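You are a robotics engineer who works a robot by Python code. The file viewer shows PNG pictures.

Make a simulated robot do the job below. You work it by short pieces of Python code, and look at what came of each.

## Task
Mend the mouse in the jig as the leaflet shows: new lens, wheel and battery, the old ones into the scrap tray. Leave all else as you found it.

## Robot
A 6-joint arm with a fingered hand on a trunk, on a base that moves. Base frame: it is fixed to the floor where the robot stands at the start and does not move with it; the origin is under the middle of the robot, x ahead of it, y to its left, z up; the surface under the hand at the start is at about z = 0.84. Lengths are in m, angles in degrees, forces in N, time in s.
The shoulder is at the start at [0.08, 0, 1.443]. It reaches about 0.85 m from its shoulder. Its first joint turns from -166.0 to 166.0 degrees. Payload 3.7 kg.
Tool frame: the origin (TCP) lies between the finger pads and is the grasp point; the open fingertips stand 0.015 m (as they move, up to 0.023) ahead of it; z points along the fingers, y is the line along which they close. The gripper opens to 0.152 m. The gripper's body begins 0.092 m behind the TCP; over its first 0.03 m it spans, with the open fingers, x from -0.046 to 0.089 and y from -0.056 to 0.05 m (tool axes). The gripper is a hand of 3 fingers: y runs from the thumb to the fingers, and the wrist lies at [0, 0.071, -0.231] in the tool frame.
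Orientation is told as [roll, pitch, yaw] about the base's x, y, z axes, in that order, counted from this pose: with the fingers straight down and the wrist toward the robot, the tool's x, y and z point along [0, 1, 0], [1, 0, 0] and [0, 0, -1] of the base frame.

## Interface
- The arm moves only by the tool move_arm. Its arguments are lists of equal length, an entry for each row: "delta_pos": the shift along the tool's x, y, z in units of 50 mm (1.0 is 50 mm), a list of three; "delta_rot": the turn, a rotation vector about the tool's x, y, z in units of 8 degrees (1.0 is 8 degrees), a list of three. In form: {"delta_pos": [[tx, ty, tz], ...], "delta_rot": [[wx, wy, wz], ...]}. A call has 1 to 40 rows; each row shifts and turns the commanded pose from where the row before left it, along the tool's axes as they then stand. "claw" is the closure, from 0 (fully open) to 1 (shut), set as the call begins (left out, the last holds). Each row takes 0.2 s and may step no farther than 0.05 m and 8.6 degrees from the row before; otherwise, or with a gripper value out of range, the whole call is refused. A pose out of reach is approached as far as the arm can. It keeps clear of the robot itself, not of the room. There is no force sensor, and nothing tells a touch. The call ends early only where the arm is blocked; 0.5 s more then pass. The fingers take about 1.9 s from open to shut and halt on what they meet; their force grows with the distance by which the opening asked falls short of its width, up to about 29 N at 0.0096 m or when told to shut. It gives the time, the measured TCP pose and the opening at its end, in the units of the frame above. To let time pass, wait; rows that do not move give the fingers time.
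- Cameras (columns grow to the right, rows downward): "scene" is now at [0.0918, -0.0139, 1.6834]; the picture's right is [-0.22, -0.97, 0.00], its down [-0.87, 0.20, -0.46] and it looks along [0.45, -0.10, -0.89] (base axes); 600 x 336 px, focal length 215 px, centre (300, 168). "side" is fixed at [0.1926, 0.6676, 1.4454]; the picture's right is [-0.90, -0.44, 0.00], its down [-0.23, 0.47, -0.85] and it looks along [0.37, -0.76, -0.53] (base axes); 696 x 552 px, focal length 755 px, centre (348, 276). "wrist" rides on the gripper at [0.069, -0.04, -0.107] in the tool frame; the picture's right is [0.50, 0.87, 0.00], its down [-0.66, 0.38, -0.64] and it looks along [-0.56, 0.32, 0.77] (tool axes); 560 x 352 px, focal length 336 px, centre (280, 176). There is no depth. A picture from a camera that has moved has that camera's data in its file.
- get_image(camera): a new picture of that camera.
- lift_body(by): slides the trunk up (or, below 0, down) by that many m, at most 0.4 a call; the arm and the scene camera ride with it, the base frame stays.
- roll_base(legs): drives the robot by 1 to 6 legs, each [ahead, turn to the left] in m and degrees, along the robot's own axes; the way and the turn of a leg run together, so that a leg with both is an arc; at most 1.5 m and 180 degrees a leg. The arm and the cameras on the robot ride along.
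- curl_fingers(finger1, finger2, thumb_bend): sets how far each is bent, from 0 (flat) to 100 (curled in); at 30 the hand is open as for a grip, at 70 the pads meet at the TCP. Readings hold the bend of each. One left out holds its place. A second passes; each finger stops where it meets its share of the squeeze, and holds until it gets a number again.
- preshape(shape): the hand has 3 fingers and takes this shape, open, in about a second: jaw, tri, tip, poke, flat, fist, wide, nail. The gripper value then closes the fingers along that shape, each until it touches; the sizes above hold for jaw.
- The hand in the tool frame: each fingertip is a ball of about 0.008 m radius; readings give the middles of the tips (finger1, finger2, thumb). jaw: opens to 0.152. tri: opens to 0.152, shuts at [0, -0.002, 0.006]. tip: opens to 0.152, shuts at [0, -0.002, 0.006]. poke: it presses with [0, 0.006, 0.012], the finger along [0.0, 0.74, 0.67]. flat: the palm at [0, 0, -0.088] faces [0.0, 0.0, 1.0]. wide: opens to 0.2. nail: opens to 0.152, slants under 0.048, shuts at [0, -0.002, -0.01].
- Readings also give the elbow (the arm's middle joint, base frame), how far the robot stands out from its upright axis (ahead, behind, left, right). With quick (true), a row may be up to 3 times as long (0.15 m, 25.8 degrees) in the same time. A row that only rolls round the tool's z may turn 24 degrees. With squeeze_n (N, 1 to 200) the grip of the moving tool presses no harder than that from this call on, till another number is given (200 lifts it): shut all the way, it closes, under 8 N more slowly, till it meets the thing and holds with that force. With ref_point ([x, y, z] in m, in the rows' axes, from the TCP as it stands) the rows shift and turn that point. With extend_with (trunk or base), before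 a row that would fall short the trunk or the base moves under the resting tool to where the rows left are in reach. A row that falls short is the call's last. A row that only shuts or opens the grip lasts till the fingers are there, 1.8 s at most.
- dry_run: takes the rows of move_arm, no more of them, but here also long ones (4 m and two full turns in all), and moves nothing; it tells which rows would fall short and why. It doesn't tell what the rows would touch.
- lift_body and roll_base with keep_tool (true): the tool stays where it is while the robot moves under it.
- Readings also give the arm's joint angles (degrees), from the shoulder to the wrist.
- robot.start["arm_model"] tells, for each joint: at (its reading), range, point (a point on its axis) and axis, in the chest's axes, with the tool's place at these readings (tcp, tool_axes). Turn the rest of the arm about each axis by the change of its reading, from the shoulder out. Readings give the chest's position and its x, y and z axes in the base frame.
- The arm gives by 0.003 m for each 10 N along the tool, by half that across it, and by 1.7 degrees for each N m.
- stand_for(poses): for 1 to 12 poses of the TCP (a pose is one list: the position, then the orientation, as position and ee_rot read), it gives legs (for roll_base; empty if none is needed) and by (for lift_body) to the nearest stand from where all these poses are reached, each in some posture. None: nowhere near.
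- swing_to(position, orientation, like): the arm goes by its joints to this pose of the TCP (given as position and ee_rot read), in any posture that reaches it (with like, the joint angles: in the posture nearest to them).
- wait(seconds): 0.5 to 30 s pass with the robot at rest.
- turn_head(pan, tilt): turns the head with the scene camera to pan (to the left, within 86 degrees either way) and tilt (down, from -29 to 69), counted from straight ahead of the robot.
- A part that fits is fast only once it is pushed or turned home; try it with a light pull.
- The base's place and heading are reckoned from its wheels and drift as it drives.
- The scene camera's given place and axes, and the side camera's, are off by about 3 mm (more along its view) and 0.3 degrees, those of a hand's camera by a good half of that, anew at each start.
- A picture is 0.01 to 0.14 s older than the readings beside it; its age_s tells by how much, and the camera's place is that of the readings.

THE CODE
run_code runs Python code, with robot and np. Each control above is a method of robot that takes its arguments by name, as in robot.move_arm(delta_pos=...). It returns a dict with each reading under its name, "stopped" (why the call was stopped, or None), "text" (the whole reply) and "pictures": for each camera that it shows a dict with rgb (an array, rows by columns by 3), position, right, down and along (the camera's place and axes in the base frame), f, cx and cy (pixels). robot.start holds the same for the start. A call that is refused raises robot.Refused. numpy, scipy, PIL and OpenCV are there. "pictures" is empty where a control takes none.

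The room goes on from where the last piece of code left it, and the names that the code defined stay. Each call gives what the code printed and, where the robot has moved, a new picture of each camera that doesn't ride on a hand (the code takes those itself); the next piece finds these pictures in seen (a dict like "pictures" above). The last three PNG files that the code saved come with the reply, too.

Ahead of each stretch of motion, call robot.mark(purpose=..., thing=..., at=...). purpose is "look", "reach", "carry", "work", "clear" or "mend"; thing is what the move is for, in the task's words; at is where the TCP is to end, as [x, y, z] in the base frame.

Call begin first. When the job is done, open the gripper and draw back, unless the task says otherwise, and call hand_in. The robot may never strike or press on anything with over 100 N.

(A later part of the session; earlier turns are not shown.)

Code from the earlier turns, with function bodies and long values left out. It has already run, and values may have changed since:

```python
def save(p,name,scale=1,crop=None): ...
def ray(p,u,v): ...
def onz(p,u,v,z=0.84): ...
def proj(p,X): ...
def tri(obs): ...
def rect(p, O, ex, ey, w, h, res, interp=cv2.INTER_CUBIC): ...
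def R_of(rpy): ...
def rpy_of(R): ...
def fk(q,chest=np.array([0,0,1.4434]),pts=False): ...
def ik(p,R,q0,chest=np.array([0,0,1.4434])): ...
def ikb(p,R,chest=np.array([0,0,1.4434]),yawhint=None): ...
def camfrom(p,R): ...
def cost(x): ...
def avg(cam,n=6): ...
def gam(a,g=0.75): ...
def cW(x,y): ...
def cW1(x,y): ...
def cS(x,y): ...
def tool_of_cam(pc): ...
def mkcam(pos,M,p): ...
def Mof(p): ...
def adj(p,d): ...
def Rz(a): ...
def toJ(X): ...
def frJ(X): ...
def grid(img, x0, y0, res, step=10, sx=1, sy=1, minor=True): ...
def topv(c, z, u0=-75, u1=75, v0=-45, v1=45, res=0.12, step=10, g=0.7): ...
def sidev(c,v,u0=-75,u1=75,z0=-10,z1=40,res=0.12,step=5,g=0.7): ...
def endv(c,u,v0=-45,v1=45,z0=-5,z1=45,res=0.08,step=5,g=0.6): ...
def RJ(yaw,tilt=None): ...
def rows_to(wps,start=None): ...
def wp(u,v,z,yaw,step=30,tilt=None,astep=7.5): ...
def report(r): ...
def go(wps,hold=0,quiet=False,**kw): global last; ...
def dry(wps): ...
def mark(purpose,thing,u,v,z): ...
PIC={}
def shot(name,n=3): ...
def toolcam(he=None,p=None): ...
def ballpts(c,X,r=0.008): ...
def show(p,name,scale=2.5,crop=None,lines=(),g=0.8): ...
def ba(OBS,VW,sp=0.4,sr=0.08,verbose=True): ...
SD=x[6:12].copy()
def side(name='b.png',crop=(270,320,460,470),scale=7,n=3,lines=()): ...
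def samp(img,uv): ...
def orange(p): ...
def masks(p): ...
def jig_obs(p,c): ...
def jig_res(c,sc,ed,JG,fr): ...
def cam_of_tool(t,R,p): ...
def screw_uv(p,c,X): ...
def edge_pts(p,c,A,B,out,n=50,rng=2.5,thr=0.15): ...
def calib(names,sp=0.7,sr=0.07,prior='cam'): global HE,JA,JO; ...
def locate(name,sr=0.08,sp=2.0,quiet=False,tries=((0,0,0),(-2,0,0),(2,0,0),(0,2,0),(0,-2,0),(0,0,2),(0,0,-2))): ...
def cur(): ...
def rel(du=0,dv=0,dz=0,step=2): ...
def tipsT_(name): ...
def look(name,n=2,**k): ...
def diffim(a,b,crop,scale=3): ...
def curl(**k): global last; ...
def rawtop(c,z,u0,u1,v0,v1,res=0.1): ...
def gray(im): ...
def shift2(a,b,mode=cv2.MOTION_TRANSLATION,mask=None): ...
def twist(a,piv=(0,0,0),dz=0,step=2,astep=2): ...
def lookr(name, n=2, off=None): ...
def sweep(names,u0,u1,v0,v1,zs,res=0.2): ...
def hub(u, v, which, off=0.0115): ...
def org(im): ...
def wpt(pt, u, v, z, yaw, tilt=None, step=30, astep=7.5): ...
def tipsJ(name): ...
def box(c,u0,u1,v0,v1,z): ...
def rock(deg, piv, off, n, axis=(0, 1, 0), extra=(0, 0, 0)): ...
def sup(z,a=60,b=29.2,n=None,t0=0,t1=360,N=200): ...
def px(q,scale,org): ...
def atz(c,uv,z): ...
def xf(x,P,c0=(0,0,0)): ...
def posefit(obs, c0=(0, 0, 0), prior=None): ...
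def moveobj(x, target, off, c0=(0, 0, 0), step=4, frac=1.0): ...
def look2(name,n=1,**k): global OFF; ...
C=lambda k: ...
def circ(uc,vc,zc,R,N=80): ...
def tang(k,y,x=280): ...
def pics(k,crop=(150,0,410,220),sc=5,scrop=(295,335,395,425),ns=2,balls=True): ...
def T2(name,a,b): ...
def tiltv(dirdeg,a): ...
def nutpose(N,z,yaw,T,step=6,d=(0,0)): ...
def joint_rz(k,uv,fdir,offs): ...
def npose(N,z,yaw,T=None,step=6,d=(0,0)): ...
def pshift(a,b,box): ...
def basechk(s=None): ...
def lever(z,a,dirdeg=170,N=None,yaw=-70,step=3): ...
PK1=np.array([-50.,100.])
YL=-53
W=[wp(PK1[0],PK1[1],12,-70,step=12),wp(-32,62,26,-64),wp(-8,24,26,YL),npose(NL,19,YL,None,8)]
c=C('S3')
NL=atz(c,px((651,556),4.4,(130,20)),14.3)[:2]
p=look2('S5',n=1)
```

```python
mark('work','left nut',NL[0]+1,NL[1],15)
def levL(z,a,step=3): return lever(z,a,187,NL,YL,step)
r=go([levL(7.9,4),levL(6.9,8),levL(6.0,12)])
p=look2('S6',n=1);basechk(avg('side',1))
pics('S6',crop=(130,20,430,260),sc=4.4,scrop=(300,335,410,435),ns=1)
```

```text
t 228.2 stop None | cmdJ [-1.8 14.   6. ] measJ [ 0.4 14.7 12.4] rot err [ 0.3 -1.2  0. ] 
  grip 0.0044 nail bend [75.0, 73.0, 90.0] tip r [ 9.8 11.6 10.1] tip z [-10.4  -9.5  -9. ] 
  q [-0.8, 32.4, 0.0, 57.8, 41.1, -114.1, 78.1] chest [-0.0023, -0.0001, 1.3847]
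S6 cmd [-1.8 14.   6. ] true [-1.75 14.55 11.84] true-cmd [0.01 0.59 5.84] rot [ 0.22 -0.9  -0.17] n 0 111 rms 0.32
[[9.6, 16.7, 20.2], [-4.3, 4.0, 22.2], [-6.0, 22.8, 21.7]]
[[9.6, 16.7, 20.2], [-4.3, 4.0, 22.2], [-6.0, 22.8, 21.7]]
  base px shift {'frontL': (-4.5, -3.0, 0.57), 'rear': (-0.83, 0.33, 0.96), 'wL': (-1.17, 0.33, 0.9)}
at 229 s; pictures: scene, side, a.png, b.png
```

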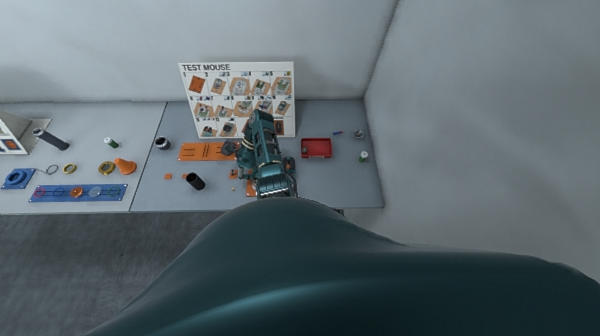

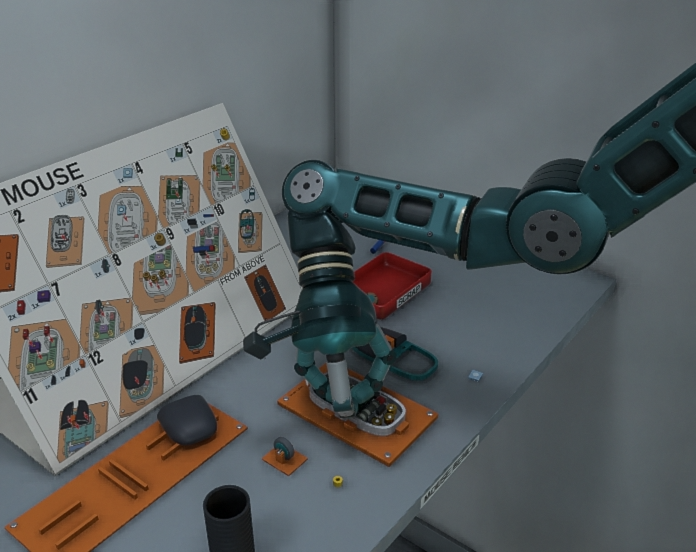

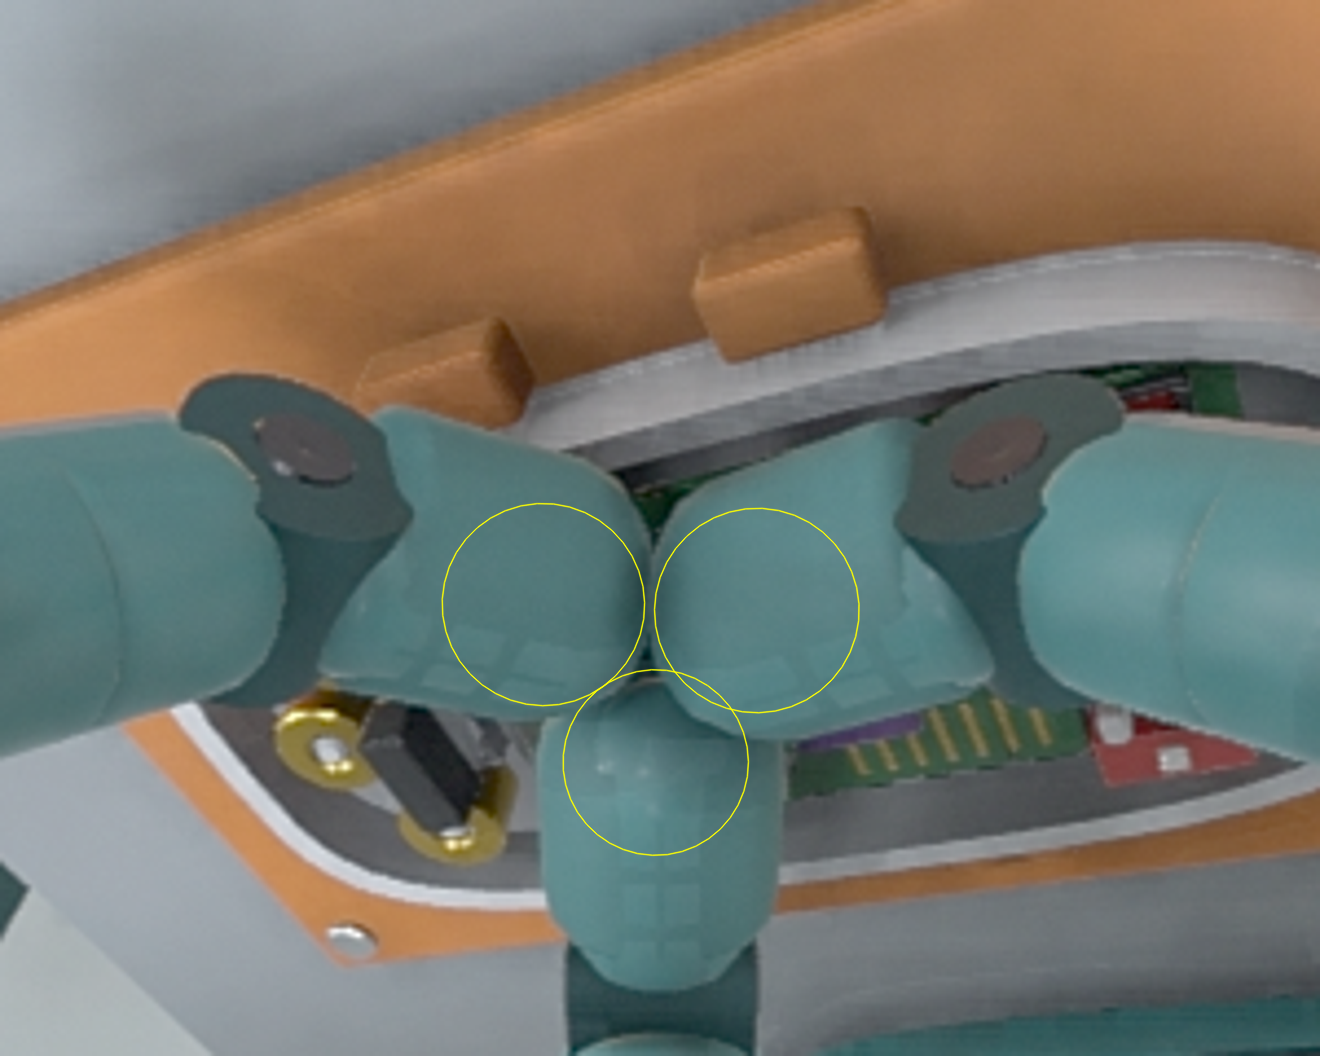

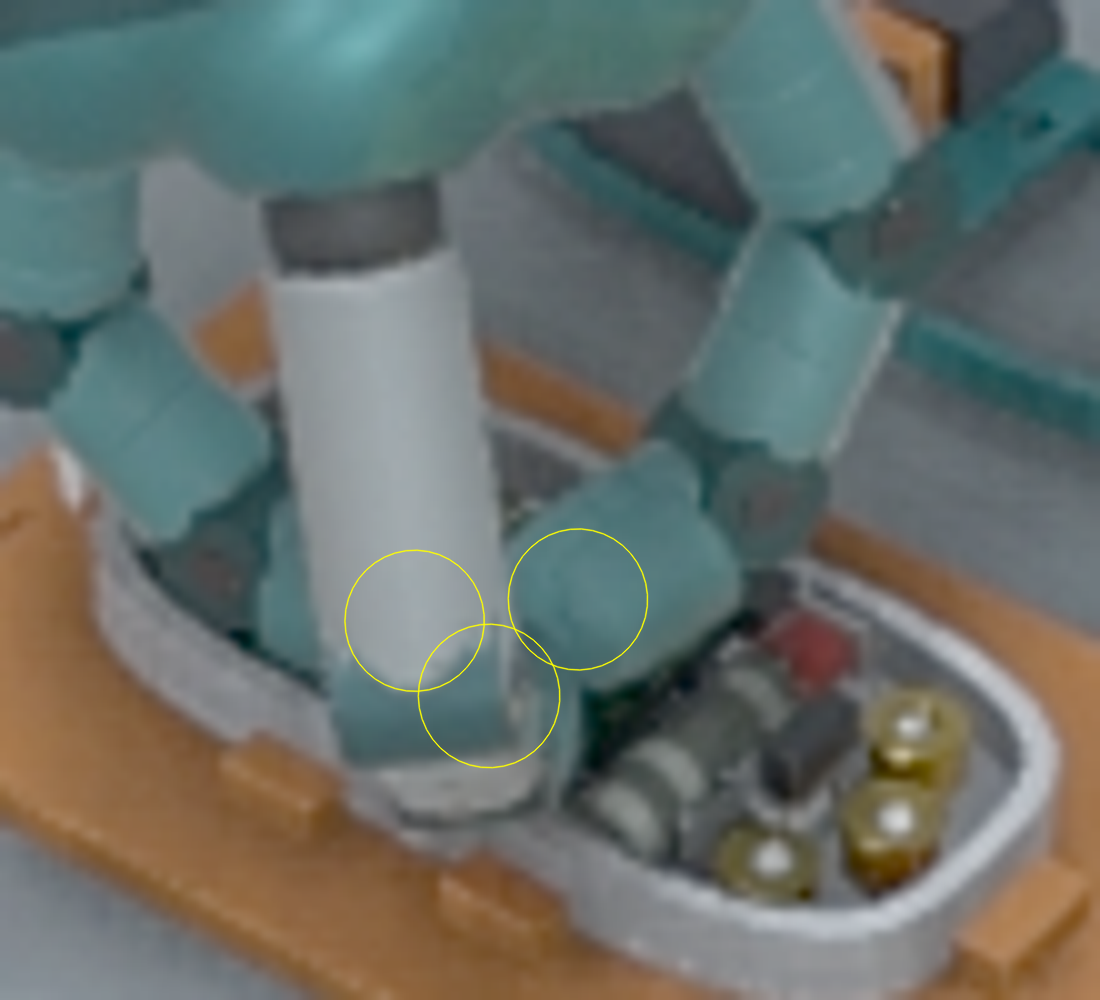

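```python
r=go([levL(12,8,6),levL(15.5,3,4),levL(20,1,5)])
p=look2('S7',n=2);basechk(avg('side',2))
pics('S7',crop=(130,20,430,260),sc=4.4,scrop=(300,335,410,435),ns=2,balls=False)
```

```text
t 230.3 stop None | cmdJ [-1.8 14.  20. ] measJ [-1.7 14.4 20.6] rot err [ 0.  -0.2  0.3] 
  grip 0.0033 nail bend [73.0, 74.0, 91.0] tip r [10.5 10.4  8.8] tip z [ -9.2 -11.   -9.8] 
  q [-1.3, 23.5, 0.0, 77.2, 40.2, -114.3, 78.8] chest [-0.0002, 0.0008, 1.3836]
S7 cmd [-1.8 14.  20. ] true [-3.09 13.91 19.54] true-cmd [-1.33 -0.05 -0.46] rot [0.07 0.   0.  ] n 1 110 rms 0.26
[[7.6, 14.9, 28.6], [-7.2, 4.4, 30.6], [-8.6, 20.6, 29.4]]
[[7.6, 14.9, 28.6], [-7.2, 4.4, 30.6], [-8.6, 20.6, 29.4]]
  base px shift {'frontL': (0.33, 0.17, 0.8), 'rear': (0.0, 0.33, 0.94), 'wL': (-0.5, 0.33, 0.84)}
at 230 s; pictures: scene, side, a.png, b.png
```

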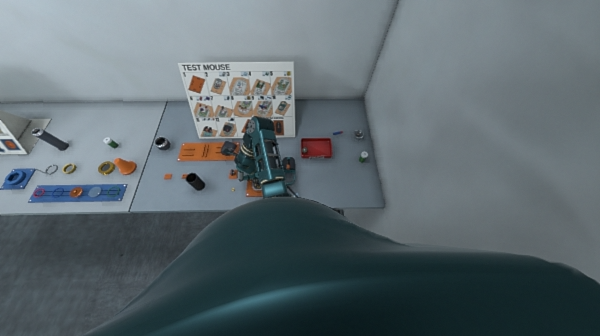

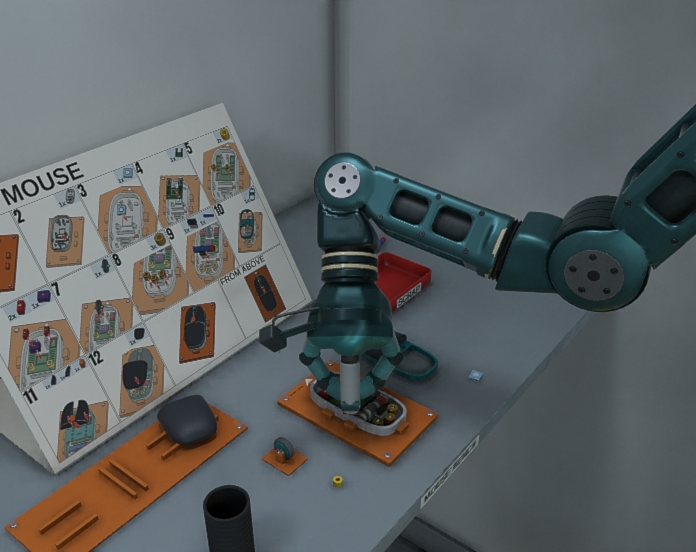

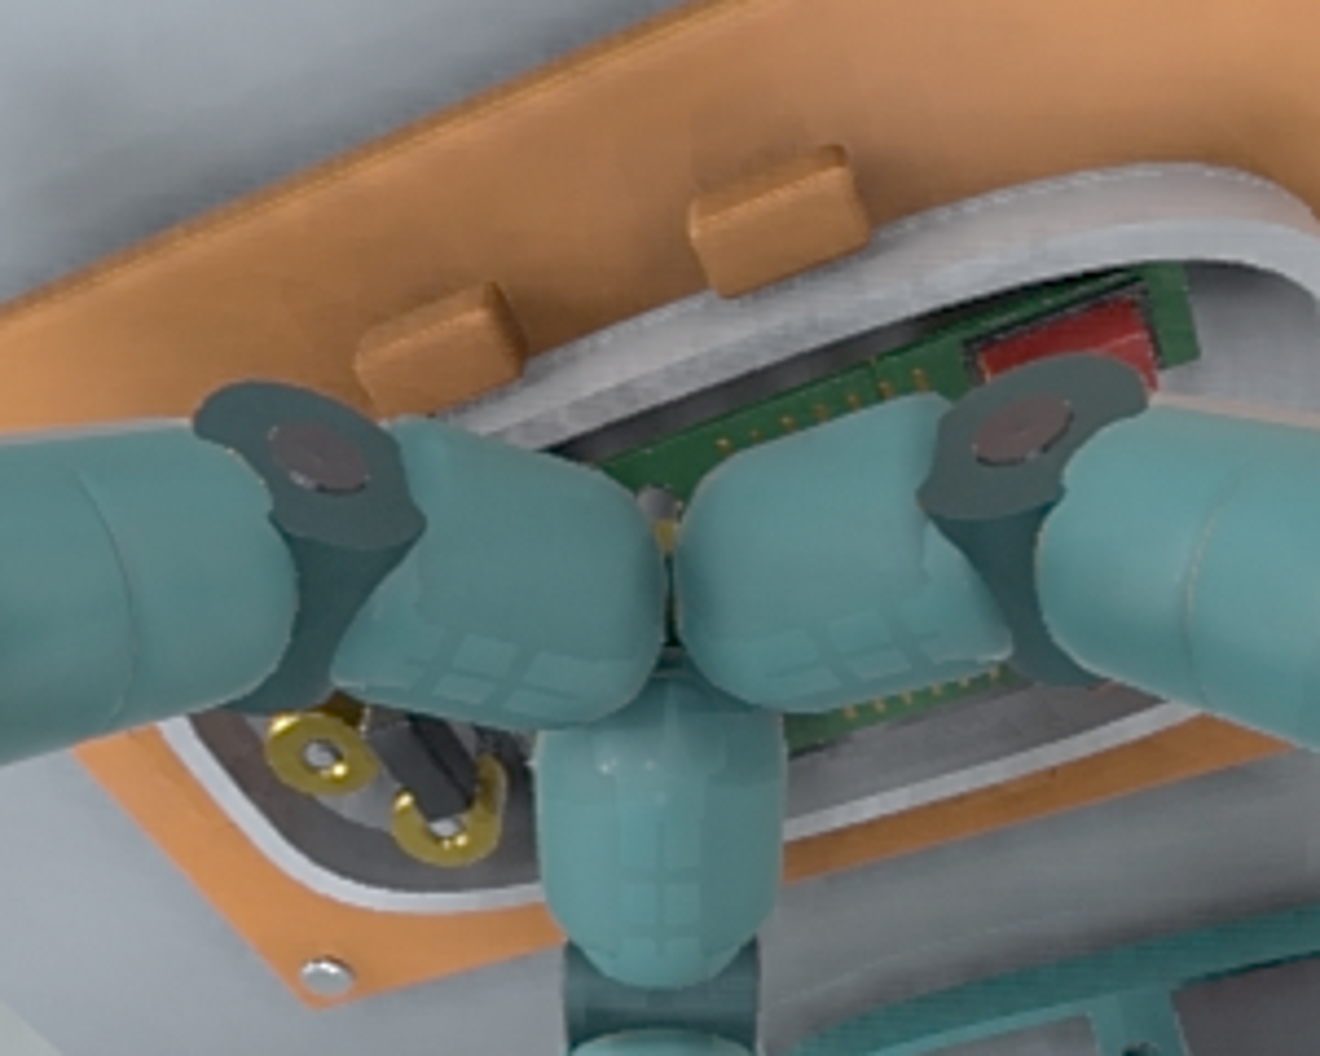

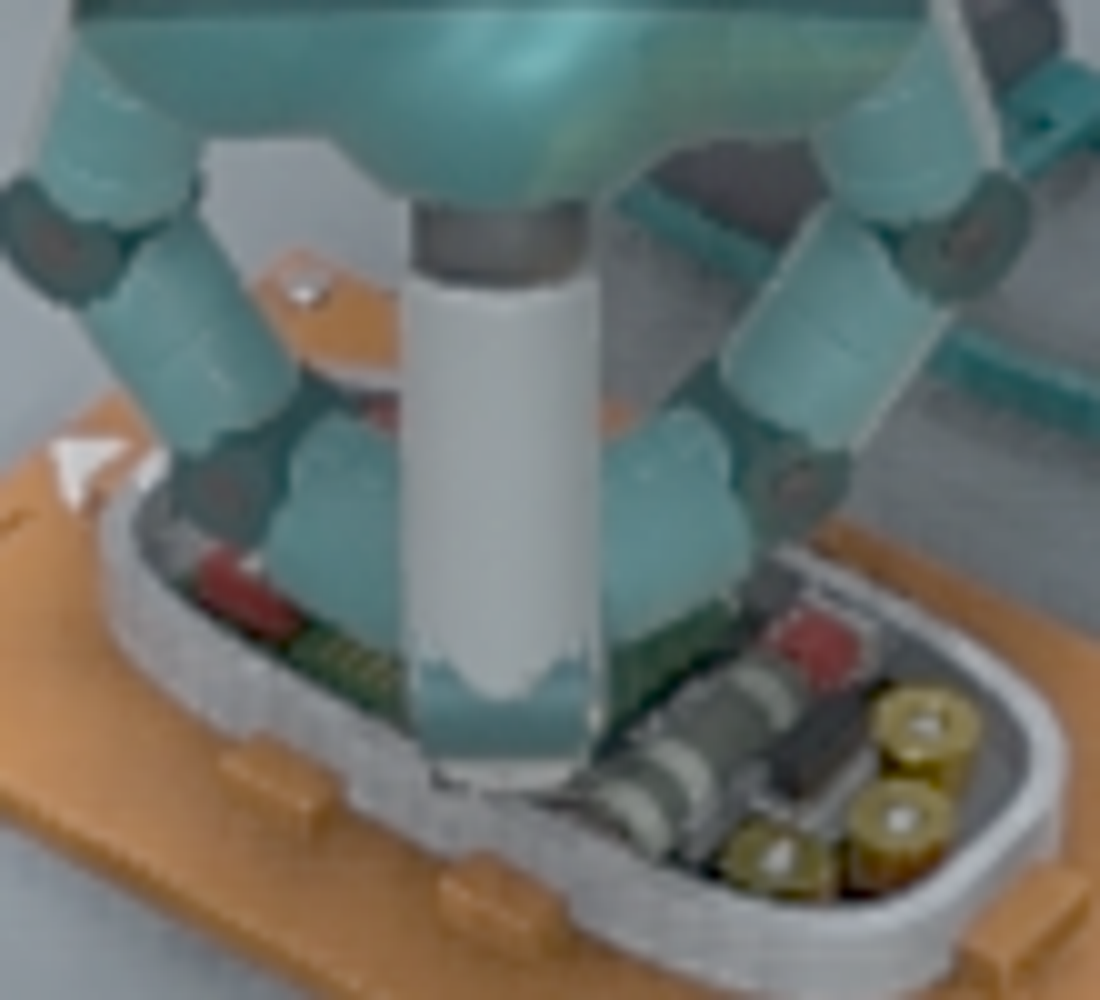

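```python
PK2=np.array([-80.,126.])
mark('carry','left nut',PK2[0],PK2[1],-8)
W=[wp(-8,24,25,YL-1),wp(-45,75,27,-58),wp(-78,122,16,-60),wp(PK2[0],PK2[1],-3,-60,step=10)]
dry(W)
r=go(W)
p=lookr('S8',n=1);show(p,'a.png',4.4,(130,20,430,260),(),0.6)
r=go([wp(PK2[0],PK2[1],-8.3,-60,step=2.7)])
p=lookr('S9',n=1);show(p,'b.png',4.4,(130,20,430,260),(),0.6)
s=adj(avg('side',8),SD);PIC['sS9']=s;show(s,'c.png',12,(300,362,415,440),(),0.7)
```

```text
8 rows: every row is in reach
fingertips at the last pose, as now bent (base frame): [[0.434, 0.198, 0.856], [0.417, 0.192, 0.858], [0.421, 0.209, 0.857]]
t 232.3 stop None | cmdJ [-80. 126.  -3.] measJ [-81.1 126.2  -4.8] rot err [-0.  -0.1  0.1] 
  grip 0.0 nail bend [74.0, 75.0, 88.0] tip r [9.6 8.  7. ] tip z [-8.8 -9.8 -9.3] 
  q [-20.0, 15.5, 0.0, 84.6, 40.2, -96.7, 97.7] chest [-0.0001, 0.001, 1.3836]
S8 cam TCP [-81.9 126.   -4.2] read [-81.1 126.2  -4.8] cmd [-80. 126.  -3.]
t 233.0 stop None | cmdJ [-80.  126.   -8.3] measJ [-79.8 127.3  -8.5] rot err [-0.  -0.1  0.2] 
  grip 0.0 nail bend [74.0, 75.0, 88.0] tip r [9.6 8.  7. ] tip z [-8.8 -9.8 -9.3] 
  q [-19.9, 15.6, 0.0, 83.4, 40.2, -96.0, 96.9] chest [-0.0003, 0.0009, 1.3836]
S9 cam TCP [-81.2 126.2  -8.4] read [-79.8 127.3  -8.5] cmd [-80.  126.   -8.3]
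at 233 s; pictures: scene, side, a.png, b.png, c.png
```

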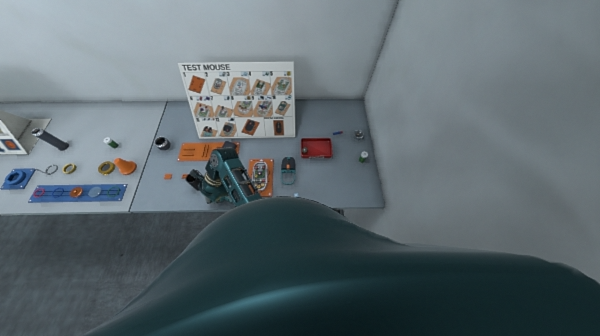

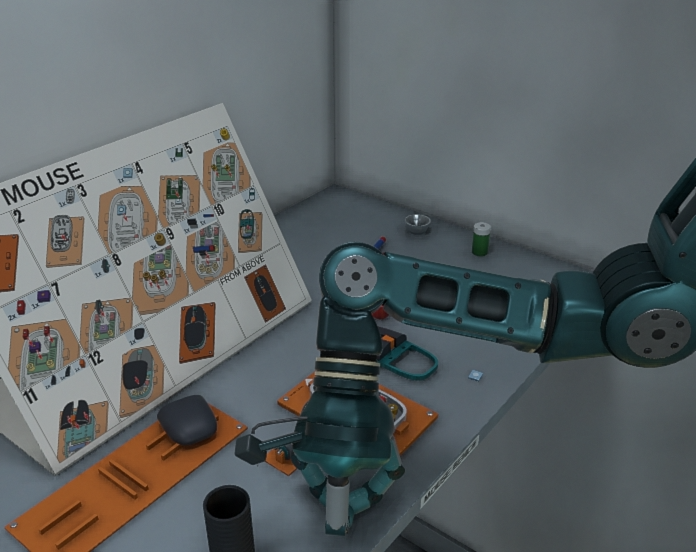

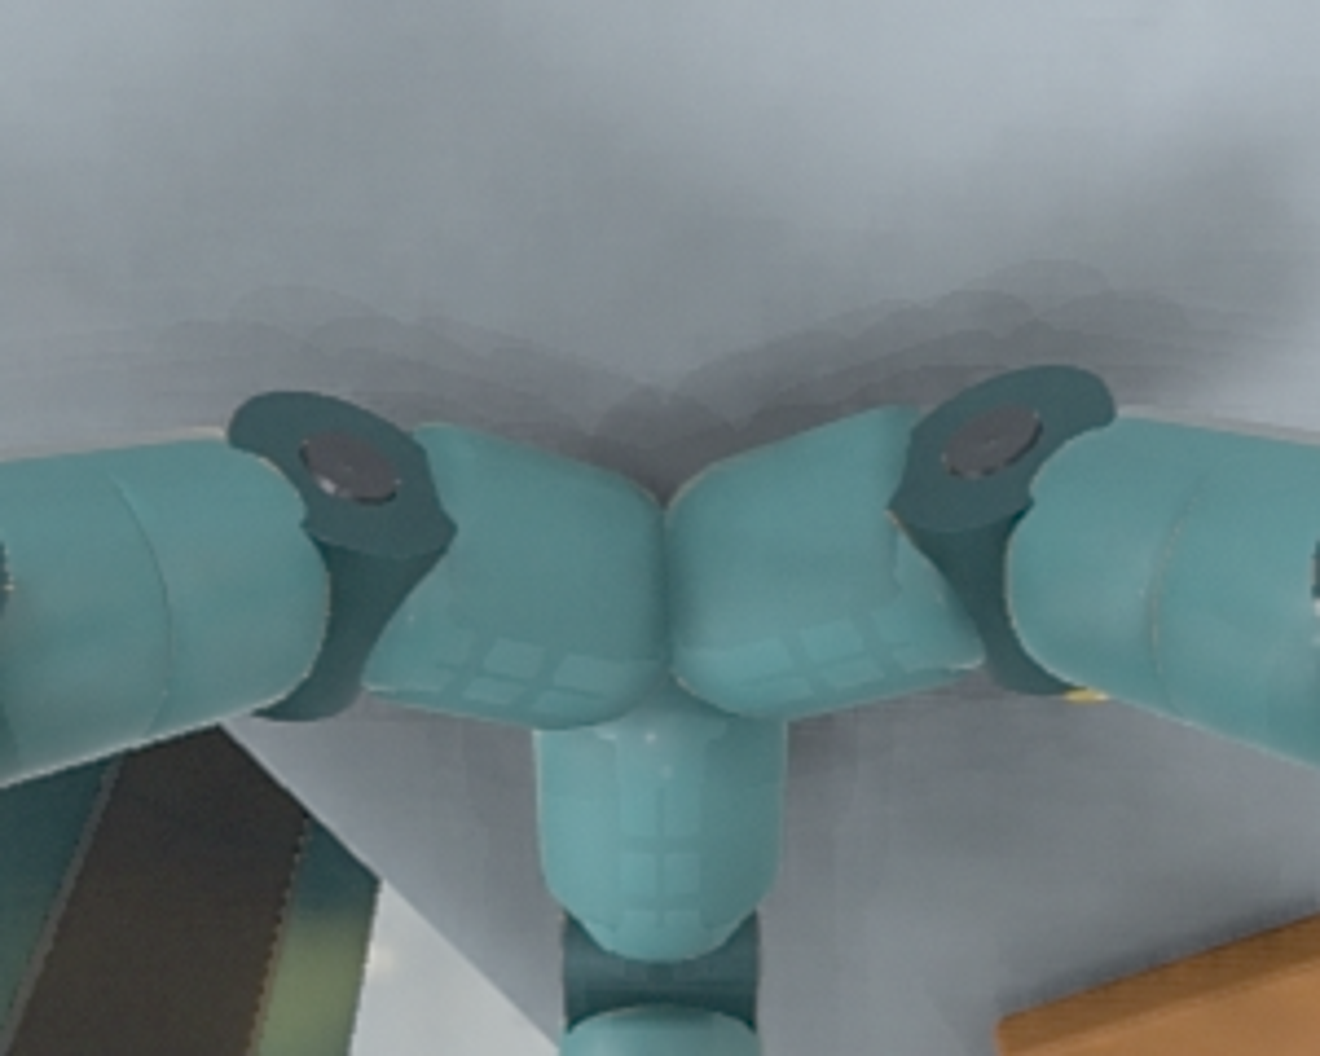

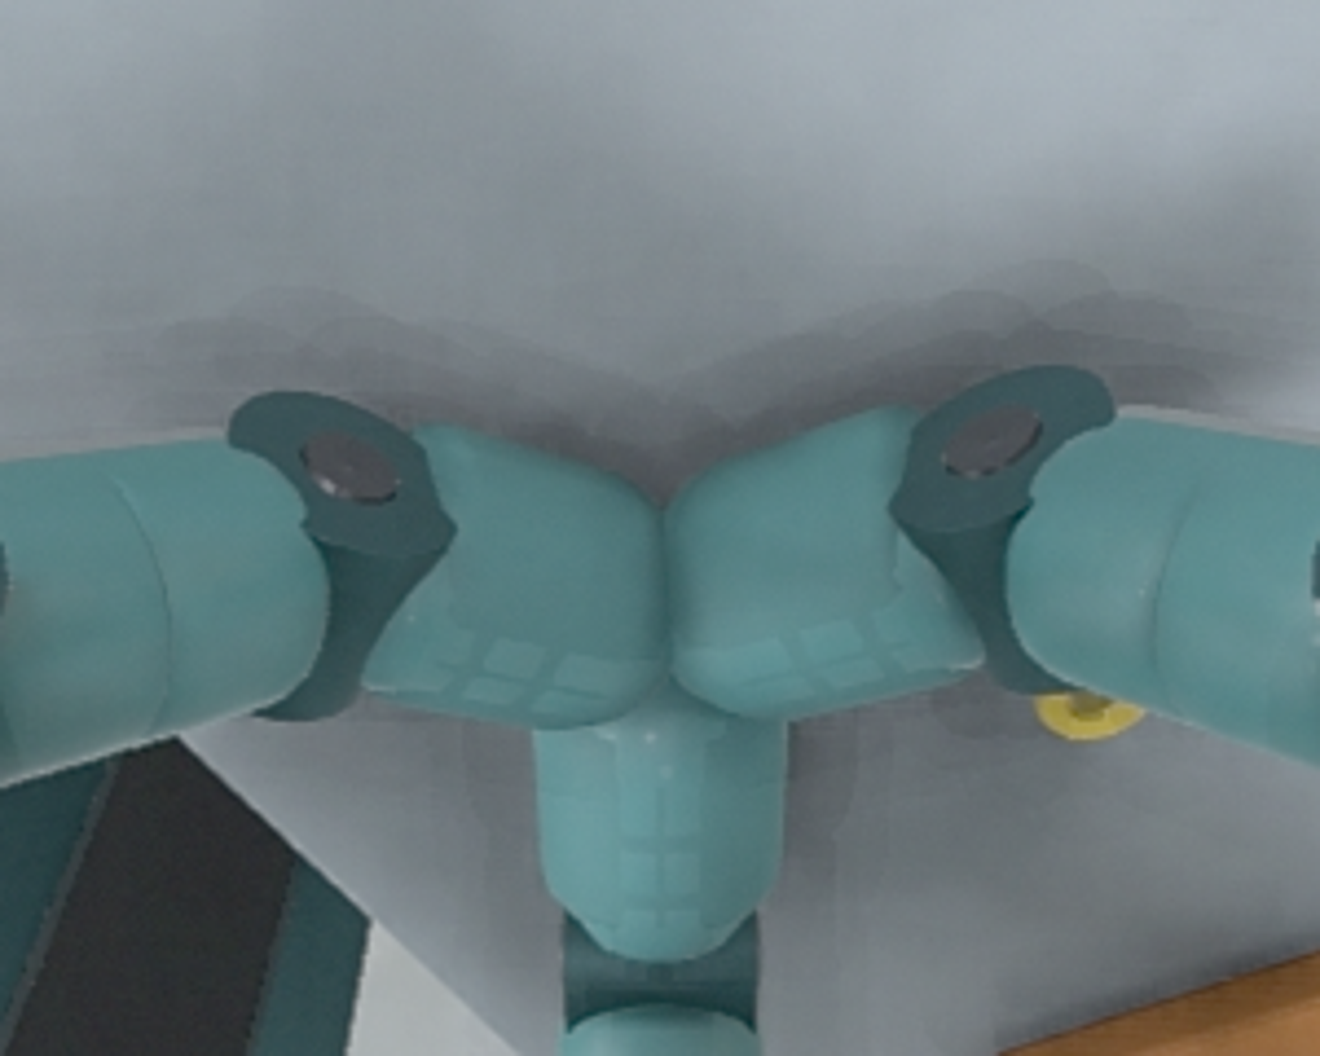

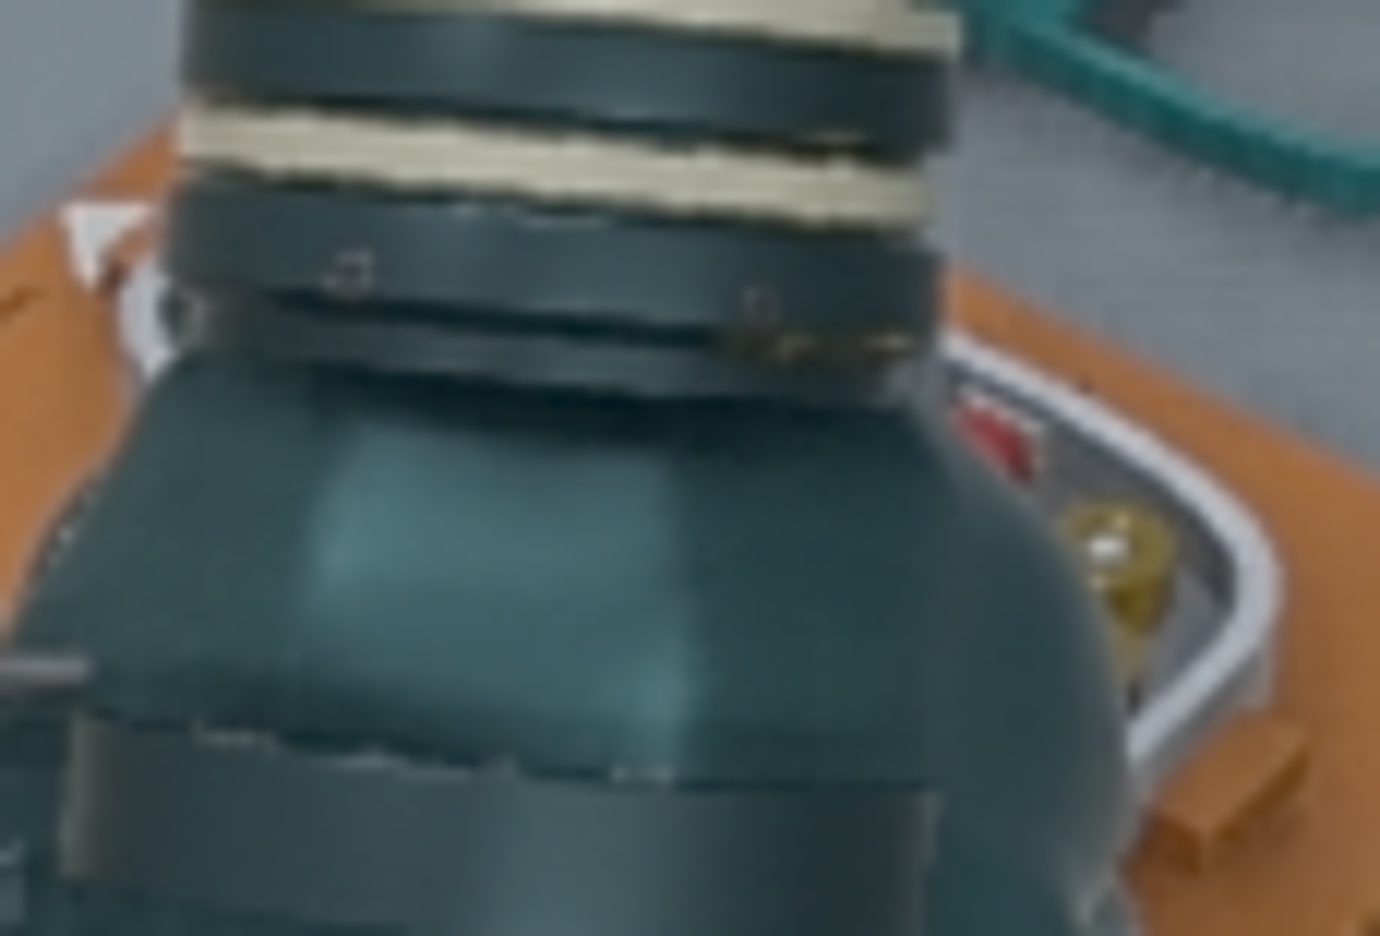

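```python
show(PIC['S9'],'a.png',2.5,None,(),0.7)
sc=avg('scene',10);PIC['cS9']=sc
show(sc,'b.png',10,(180,135,310,215),(),0.8)
show(PIC['S7'],'c.png',10,(240,110,320,190),(),0.5)
```

```text
at 233 s; pictures: a.png, b.png, c.png
```

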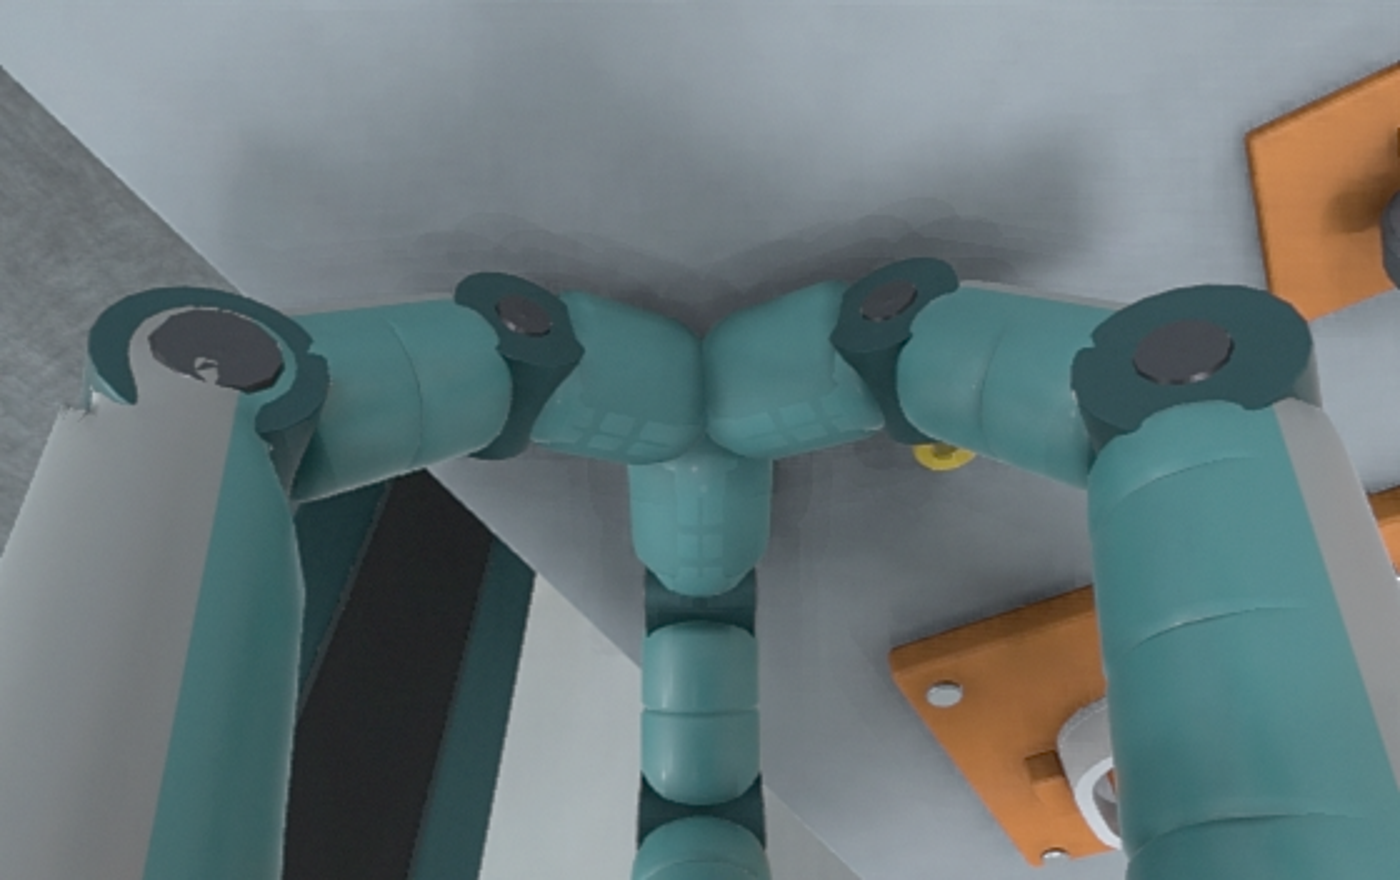

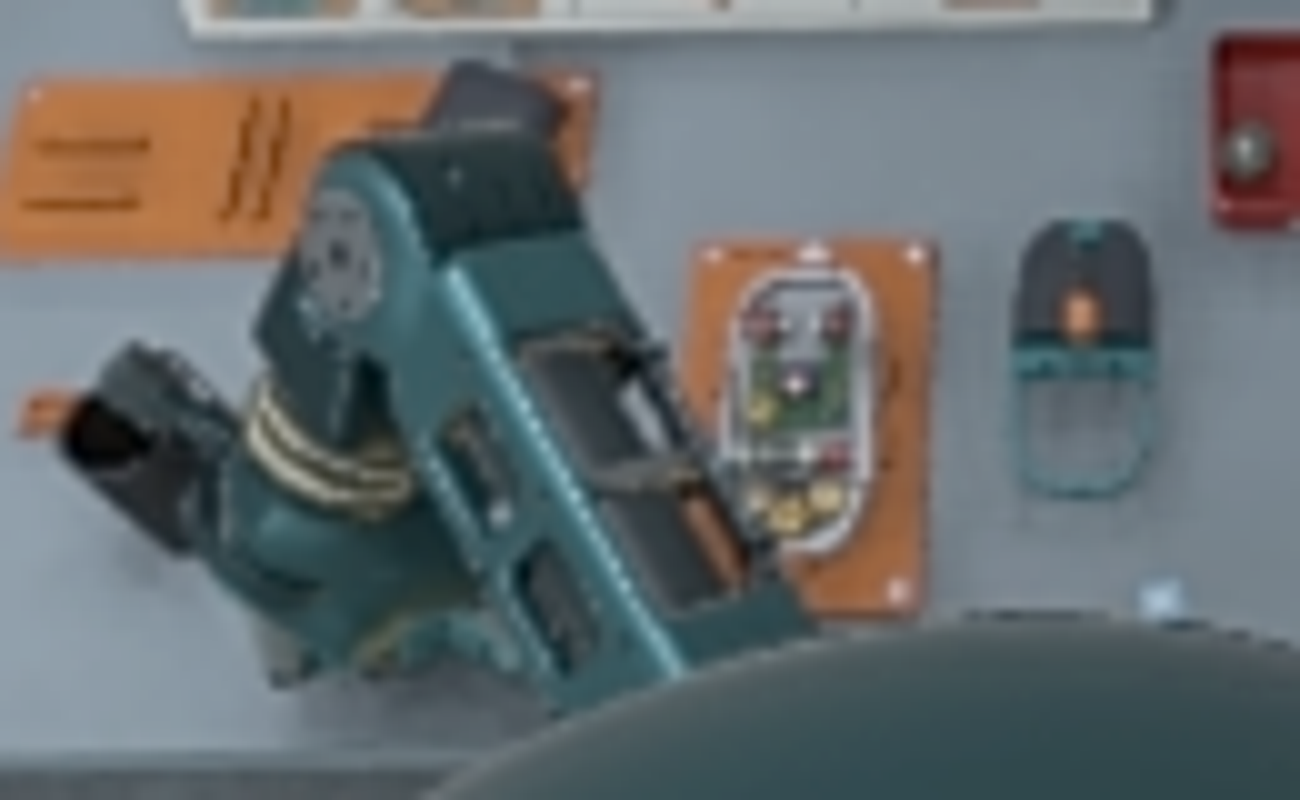

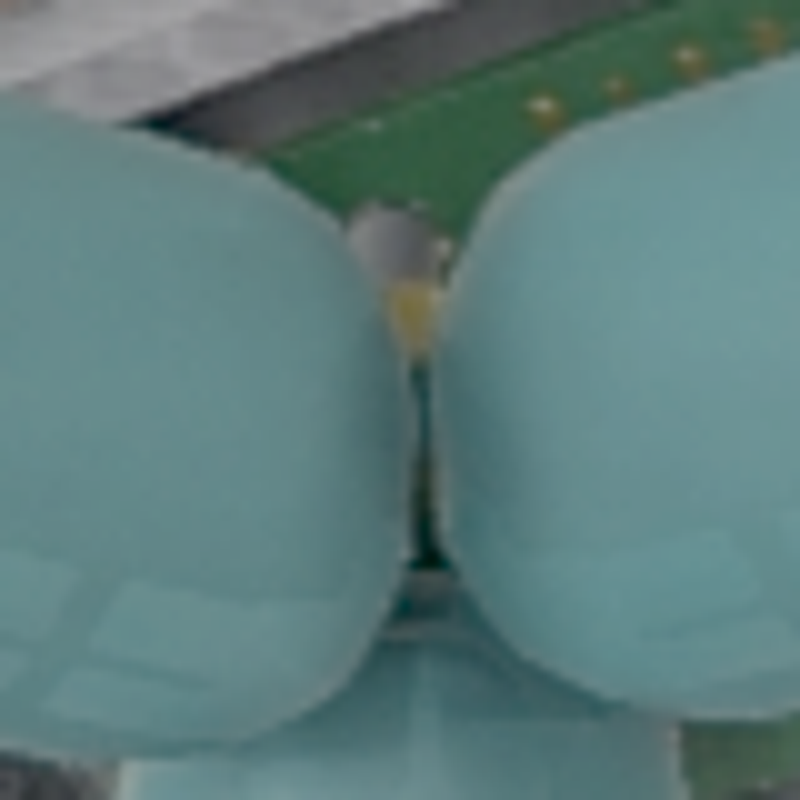

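```python
mark('mend','left nut',NL[0],NL[1],9)
W=[wp(-76,120,14,-60,step=24),wp(-45,75,26,-58),wp(-8,24,25,YL-1),npose(NL,20,YL,None,8)]
r=go(W,claw=0.875)
p=look2('T0',n=2)
pics('T0',crop=(130,20,430,260),sc=4.4,scrop=(300,335,410,435),balls=False)
```

```text
t 235.1 stop None | cmdJ [-1.8 14.  20.5] measJ [-2.  15.4 20.2] rot err [0.1 0.1 0.1] 
  grip 0.0183 nail bend [71.0, 71.0, 57.0] tip r [18.6 17.3 17.9] tip z [ -9.5  -9.9 -10.2] 
  q [-1.4, 23.0, 0.0, 78.2, 40.1, -113.9, 78.7] chest [-0.0001, 0.0004, 1.3836]
T0 cmd [-1.8 14.  20.5] true [-2.78 14.39 20.23] true-cmd [-1.02  0.44 -0.27] rot [ 0.21  0.07 -0.  ] n 1 117 rms 0.31
[[15.6, 17.1, 29.7], [-9.4, -1.6, 30.1], [-13.5, 28.7, 30.5]]
[[15.6, 17.1, 29.7], [-9.4, -1.6, 30.1], [-13.5, 28.7, 30.5]]
at 235 s; pictures: scene, side, a.png, b.png
```

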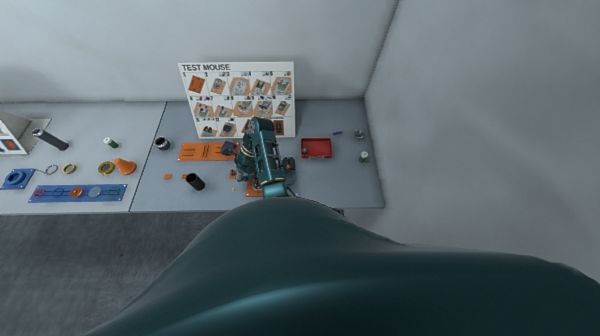

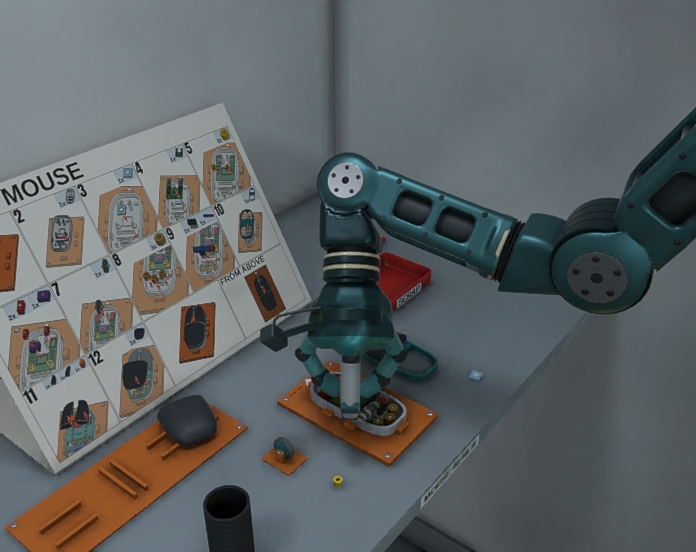

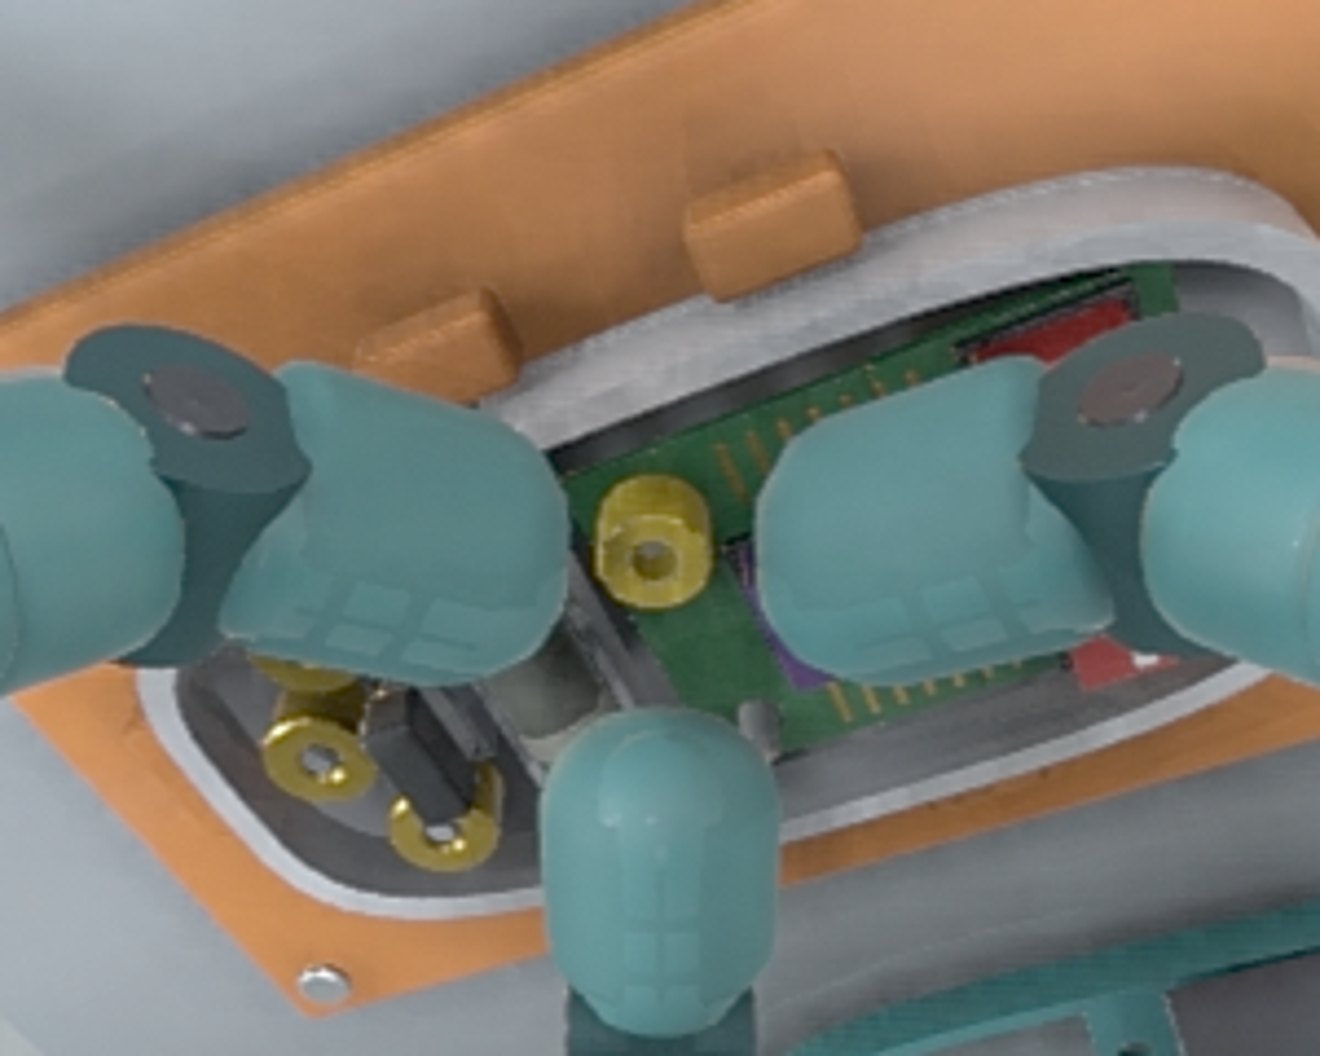

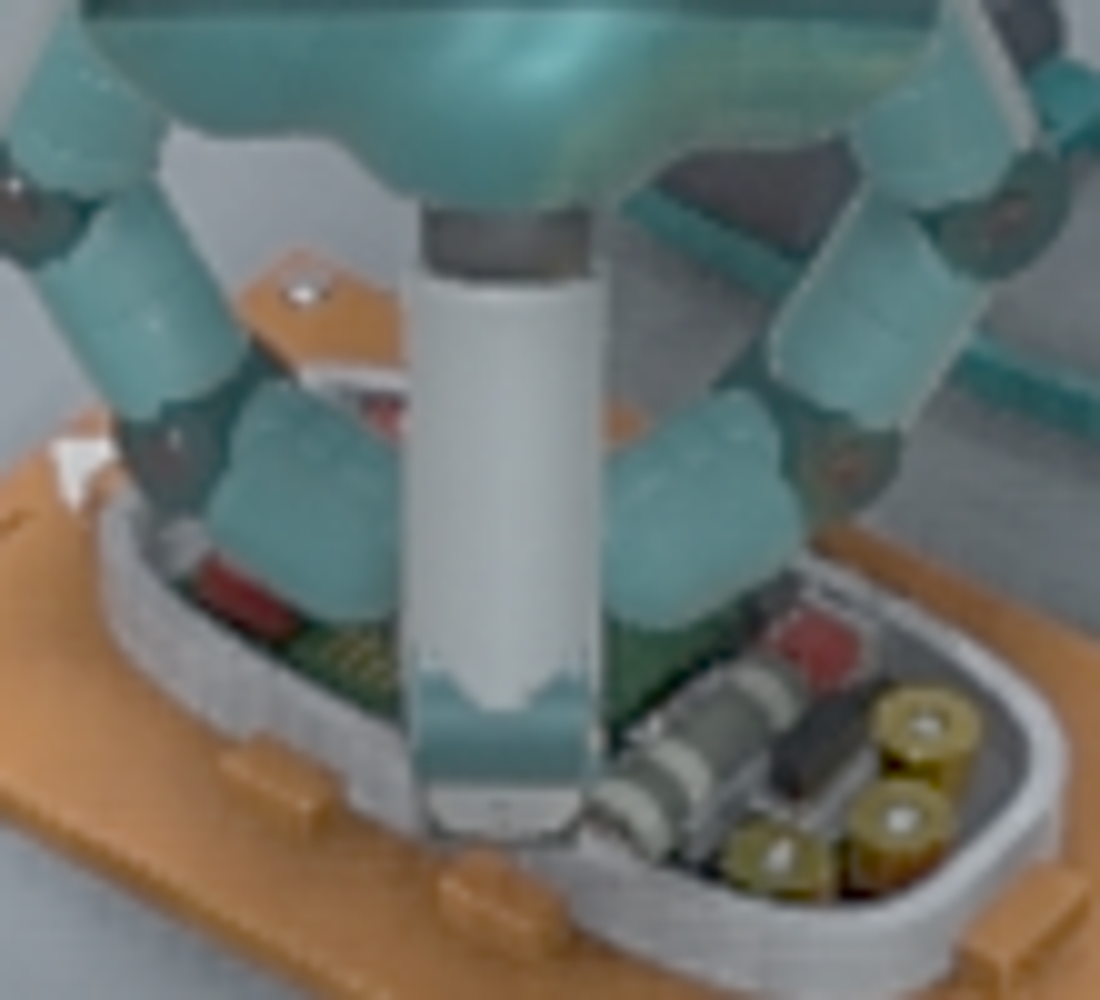

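```python
c=C('T0');N2=atz(c,px((653,561),4.4,(130,20)),14.6)[:2];print(N2,atz(c,px((653,561),4.4,(130,20)),15.5))
NL=np.array([-2.8,14.1]);OF=np.array([-1.3,0.35,-0.5])
r=go([npose(NL,12,YL,None,8),npose(NL,8.4,YL,None,2)])
p=look2('T1',n=1);show(p,'c.png',4.4,(130,20,430,260),(),0.6)
r=go([],hold=2,claw=1,squeeze_n=5)
mark('carry','left nut',PK2[0],PK2[1],-8)
r=go([rel(0,0,7.5,3.8)])
p=look2('T2',n=1);basechk(avg('side',1))
pics('T2',crop=(130,20,430,260),sc=4.4,scrop=(300,335,410,435),ns=1,balls=False)
```

```text
[-3.3412 13.4527] [-3.0867 14.0369 15.5   ]
t 236.1 stop None | cmdJ [-1.5 13.7  8.9] measJ [-1.3 15.3  8.6] rot err [0.1 0.1 0.1] 
  grip 0.0183 nail bend [71.0, 71.0, 57.0] tip r [18.6 17.3 17.9] tip z [ -9.5  -9.9 -10.2] 
  q [-1.4, 22.9, 0.0, 75.8, 39.4, -112.0, 76.9] chest [-0.0003, 0.0007, 1.3836]
T1 cmd [-1.5 13.7  8.9] true [-2.84 14.56  8.13] true-cmd [-1.34  0.81 -0.77] rot [ 0.23  0.07 -0.  ] n 1 114 rms 0.3
[[15.5, 17.2, 17.6], [-9.5, -1.4, 18.0], [-13.6, 28.8, 18.4]]
[[15.5, 17.2, 17.6], [-9.5, -1.4, 18.0], [-13.6, 28.8, 18.4]]
t 237.4 stop None | cmdJ [-1.5 13.7  8.9] measJ [-1.9 14.6 10.4] rot err [0.1 0.1 0.1] 
  grip 0.0033 nail bend [74.0, 73.0, 62.0] tip r [ 9.4 13.5 10.2] tip z [-10.7  -9.2  -9.1] 
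  q [-1.4, 22.9, 0.0, 75.9, 39.4, -112.1, 77.0] chest [-0.0005, 0.0008, 1.3836]
t 238.3 stop None | cmdJ [-1.5 13.7 16.4] measJ [-0.8 15.9 16.3] rot err [0.1 0.1 0.1] 
  grip 0.0038 nail bend [74.0, 73.0, 90.0] tip r [10.1 11.6  9.2] tip z [-10.5  -9.2 -10.4] 
  q [-1.4, 22.9, 0.0, 77.4, 39.8, -113.3, 78.1] chest [-0.0002, 0.0007, 1.3836]
T2 cmd [-1.5 13.7 16.4] true [-2.98 14.42 15.6 ] true-cmd [-1.48  0.67 -0.8 ] rot [ 0.23  0.06 -0.02] n 1 113 rms 0.26
[[7.1, 15.7, 26.1], [-7.2, 3.6, 24.8], [-8.3, 21.9, 26.0]]
[[7.1, 15.7, 26.1], [-7.2, 3.6, 24.8], [-8.3, 21.9, 26.0]]
  base px shift {'frontL': (-2.33, -6.83, 0.63), 'rear': (-0.5, -1.5, 0.85), 'wL': (-0.67, -2.83, 0.82)}
at 238 s; pictures: scene, side, c.png, a.png, b.png
```

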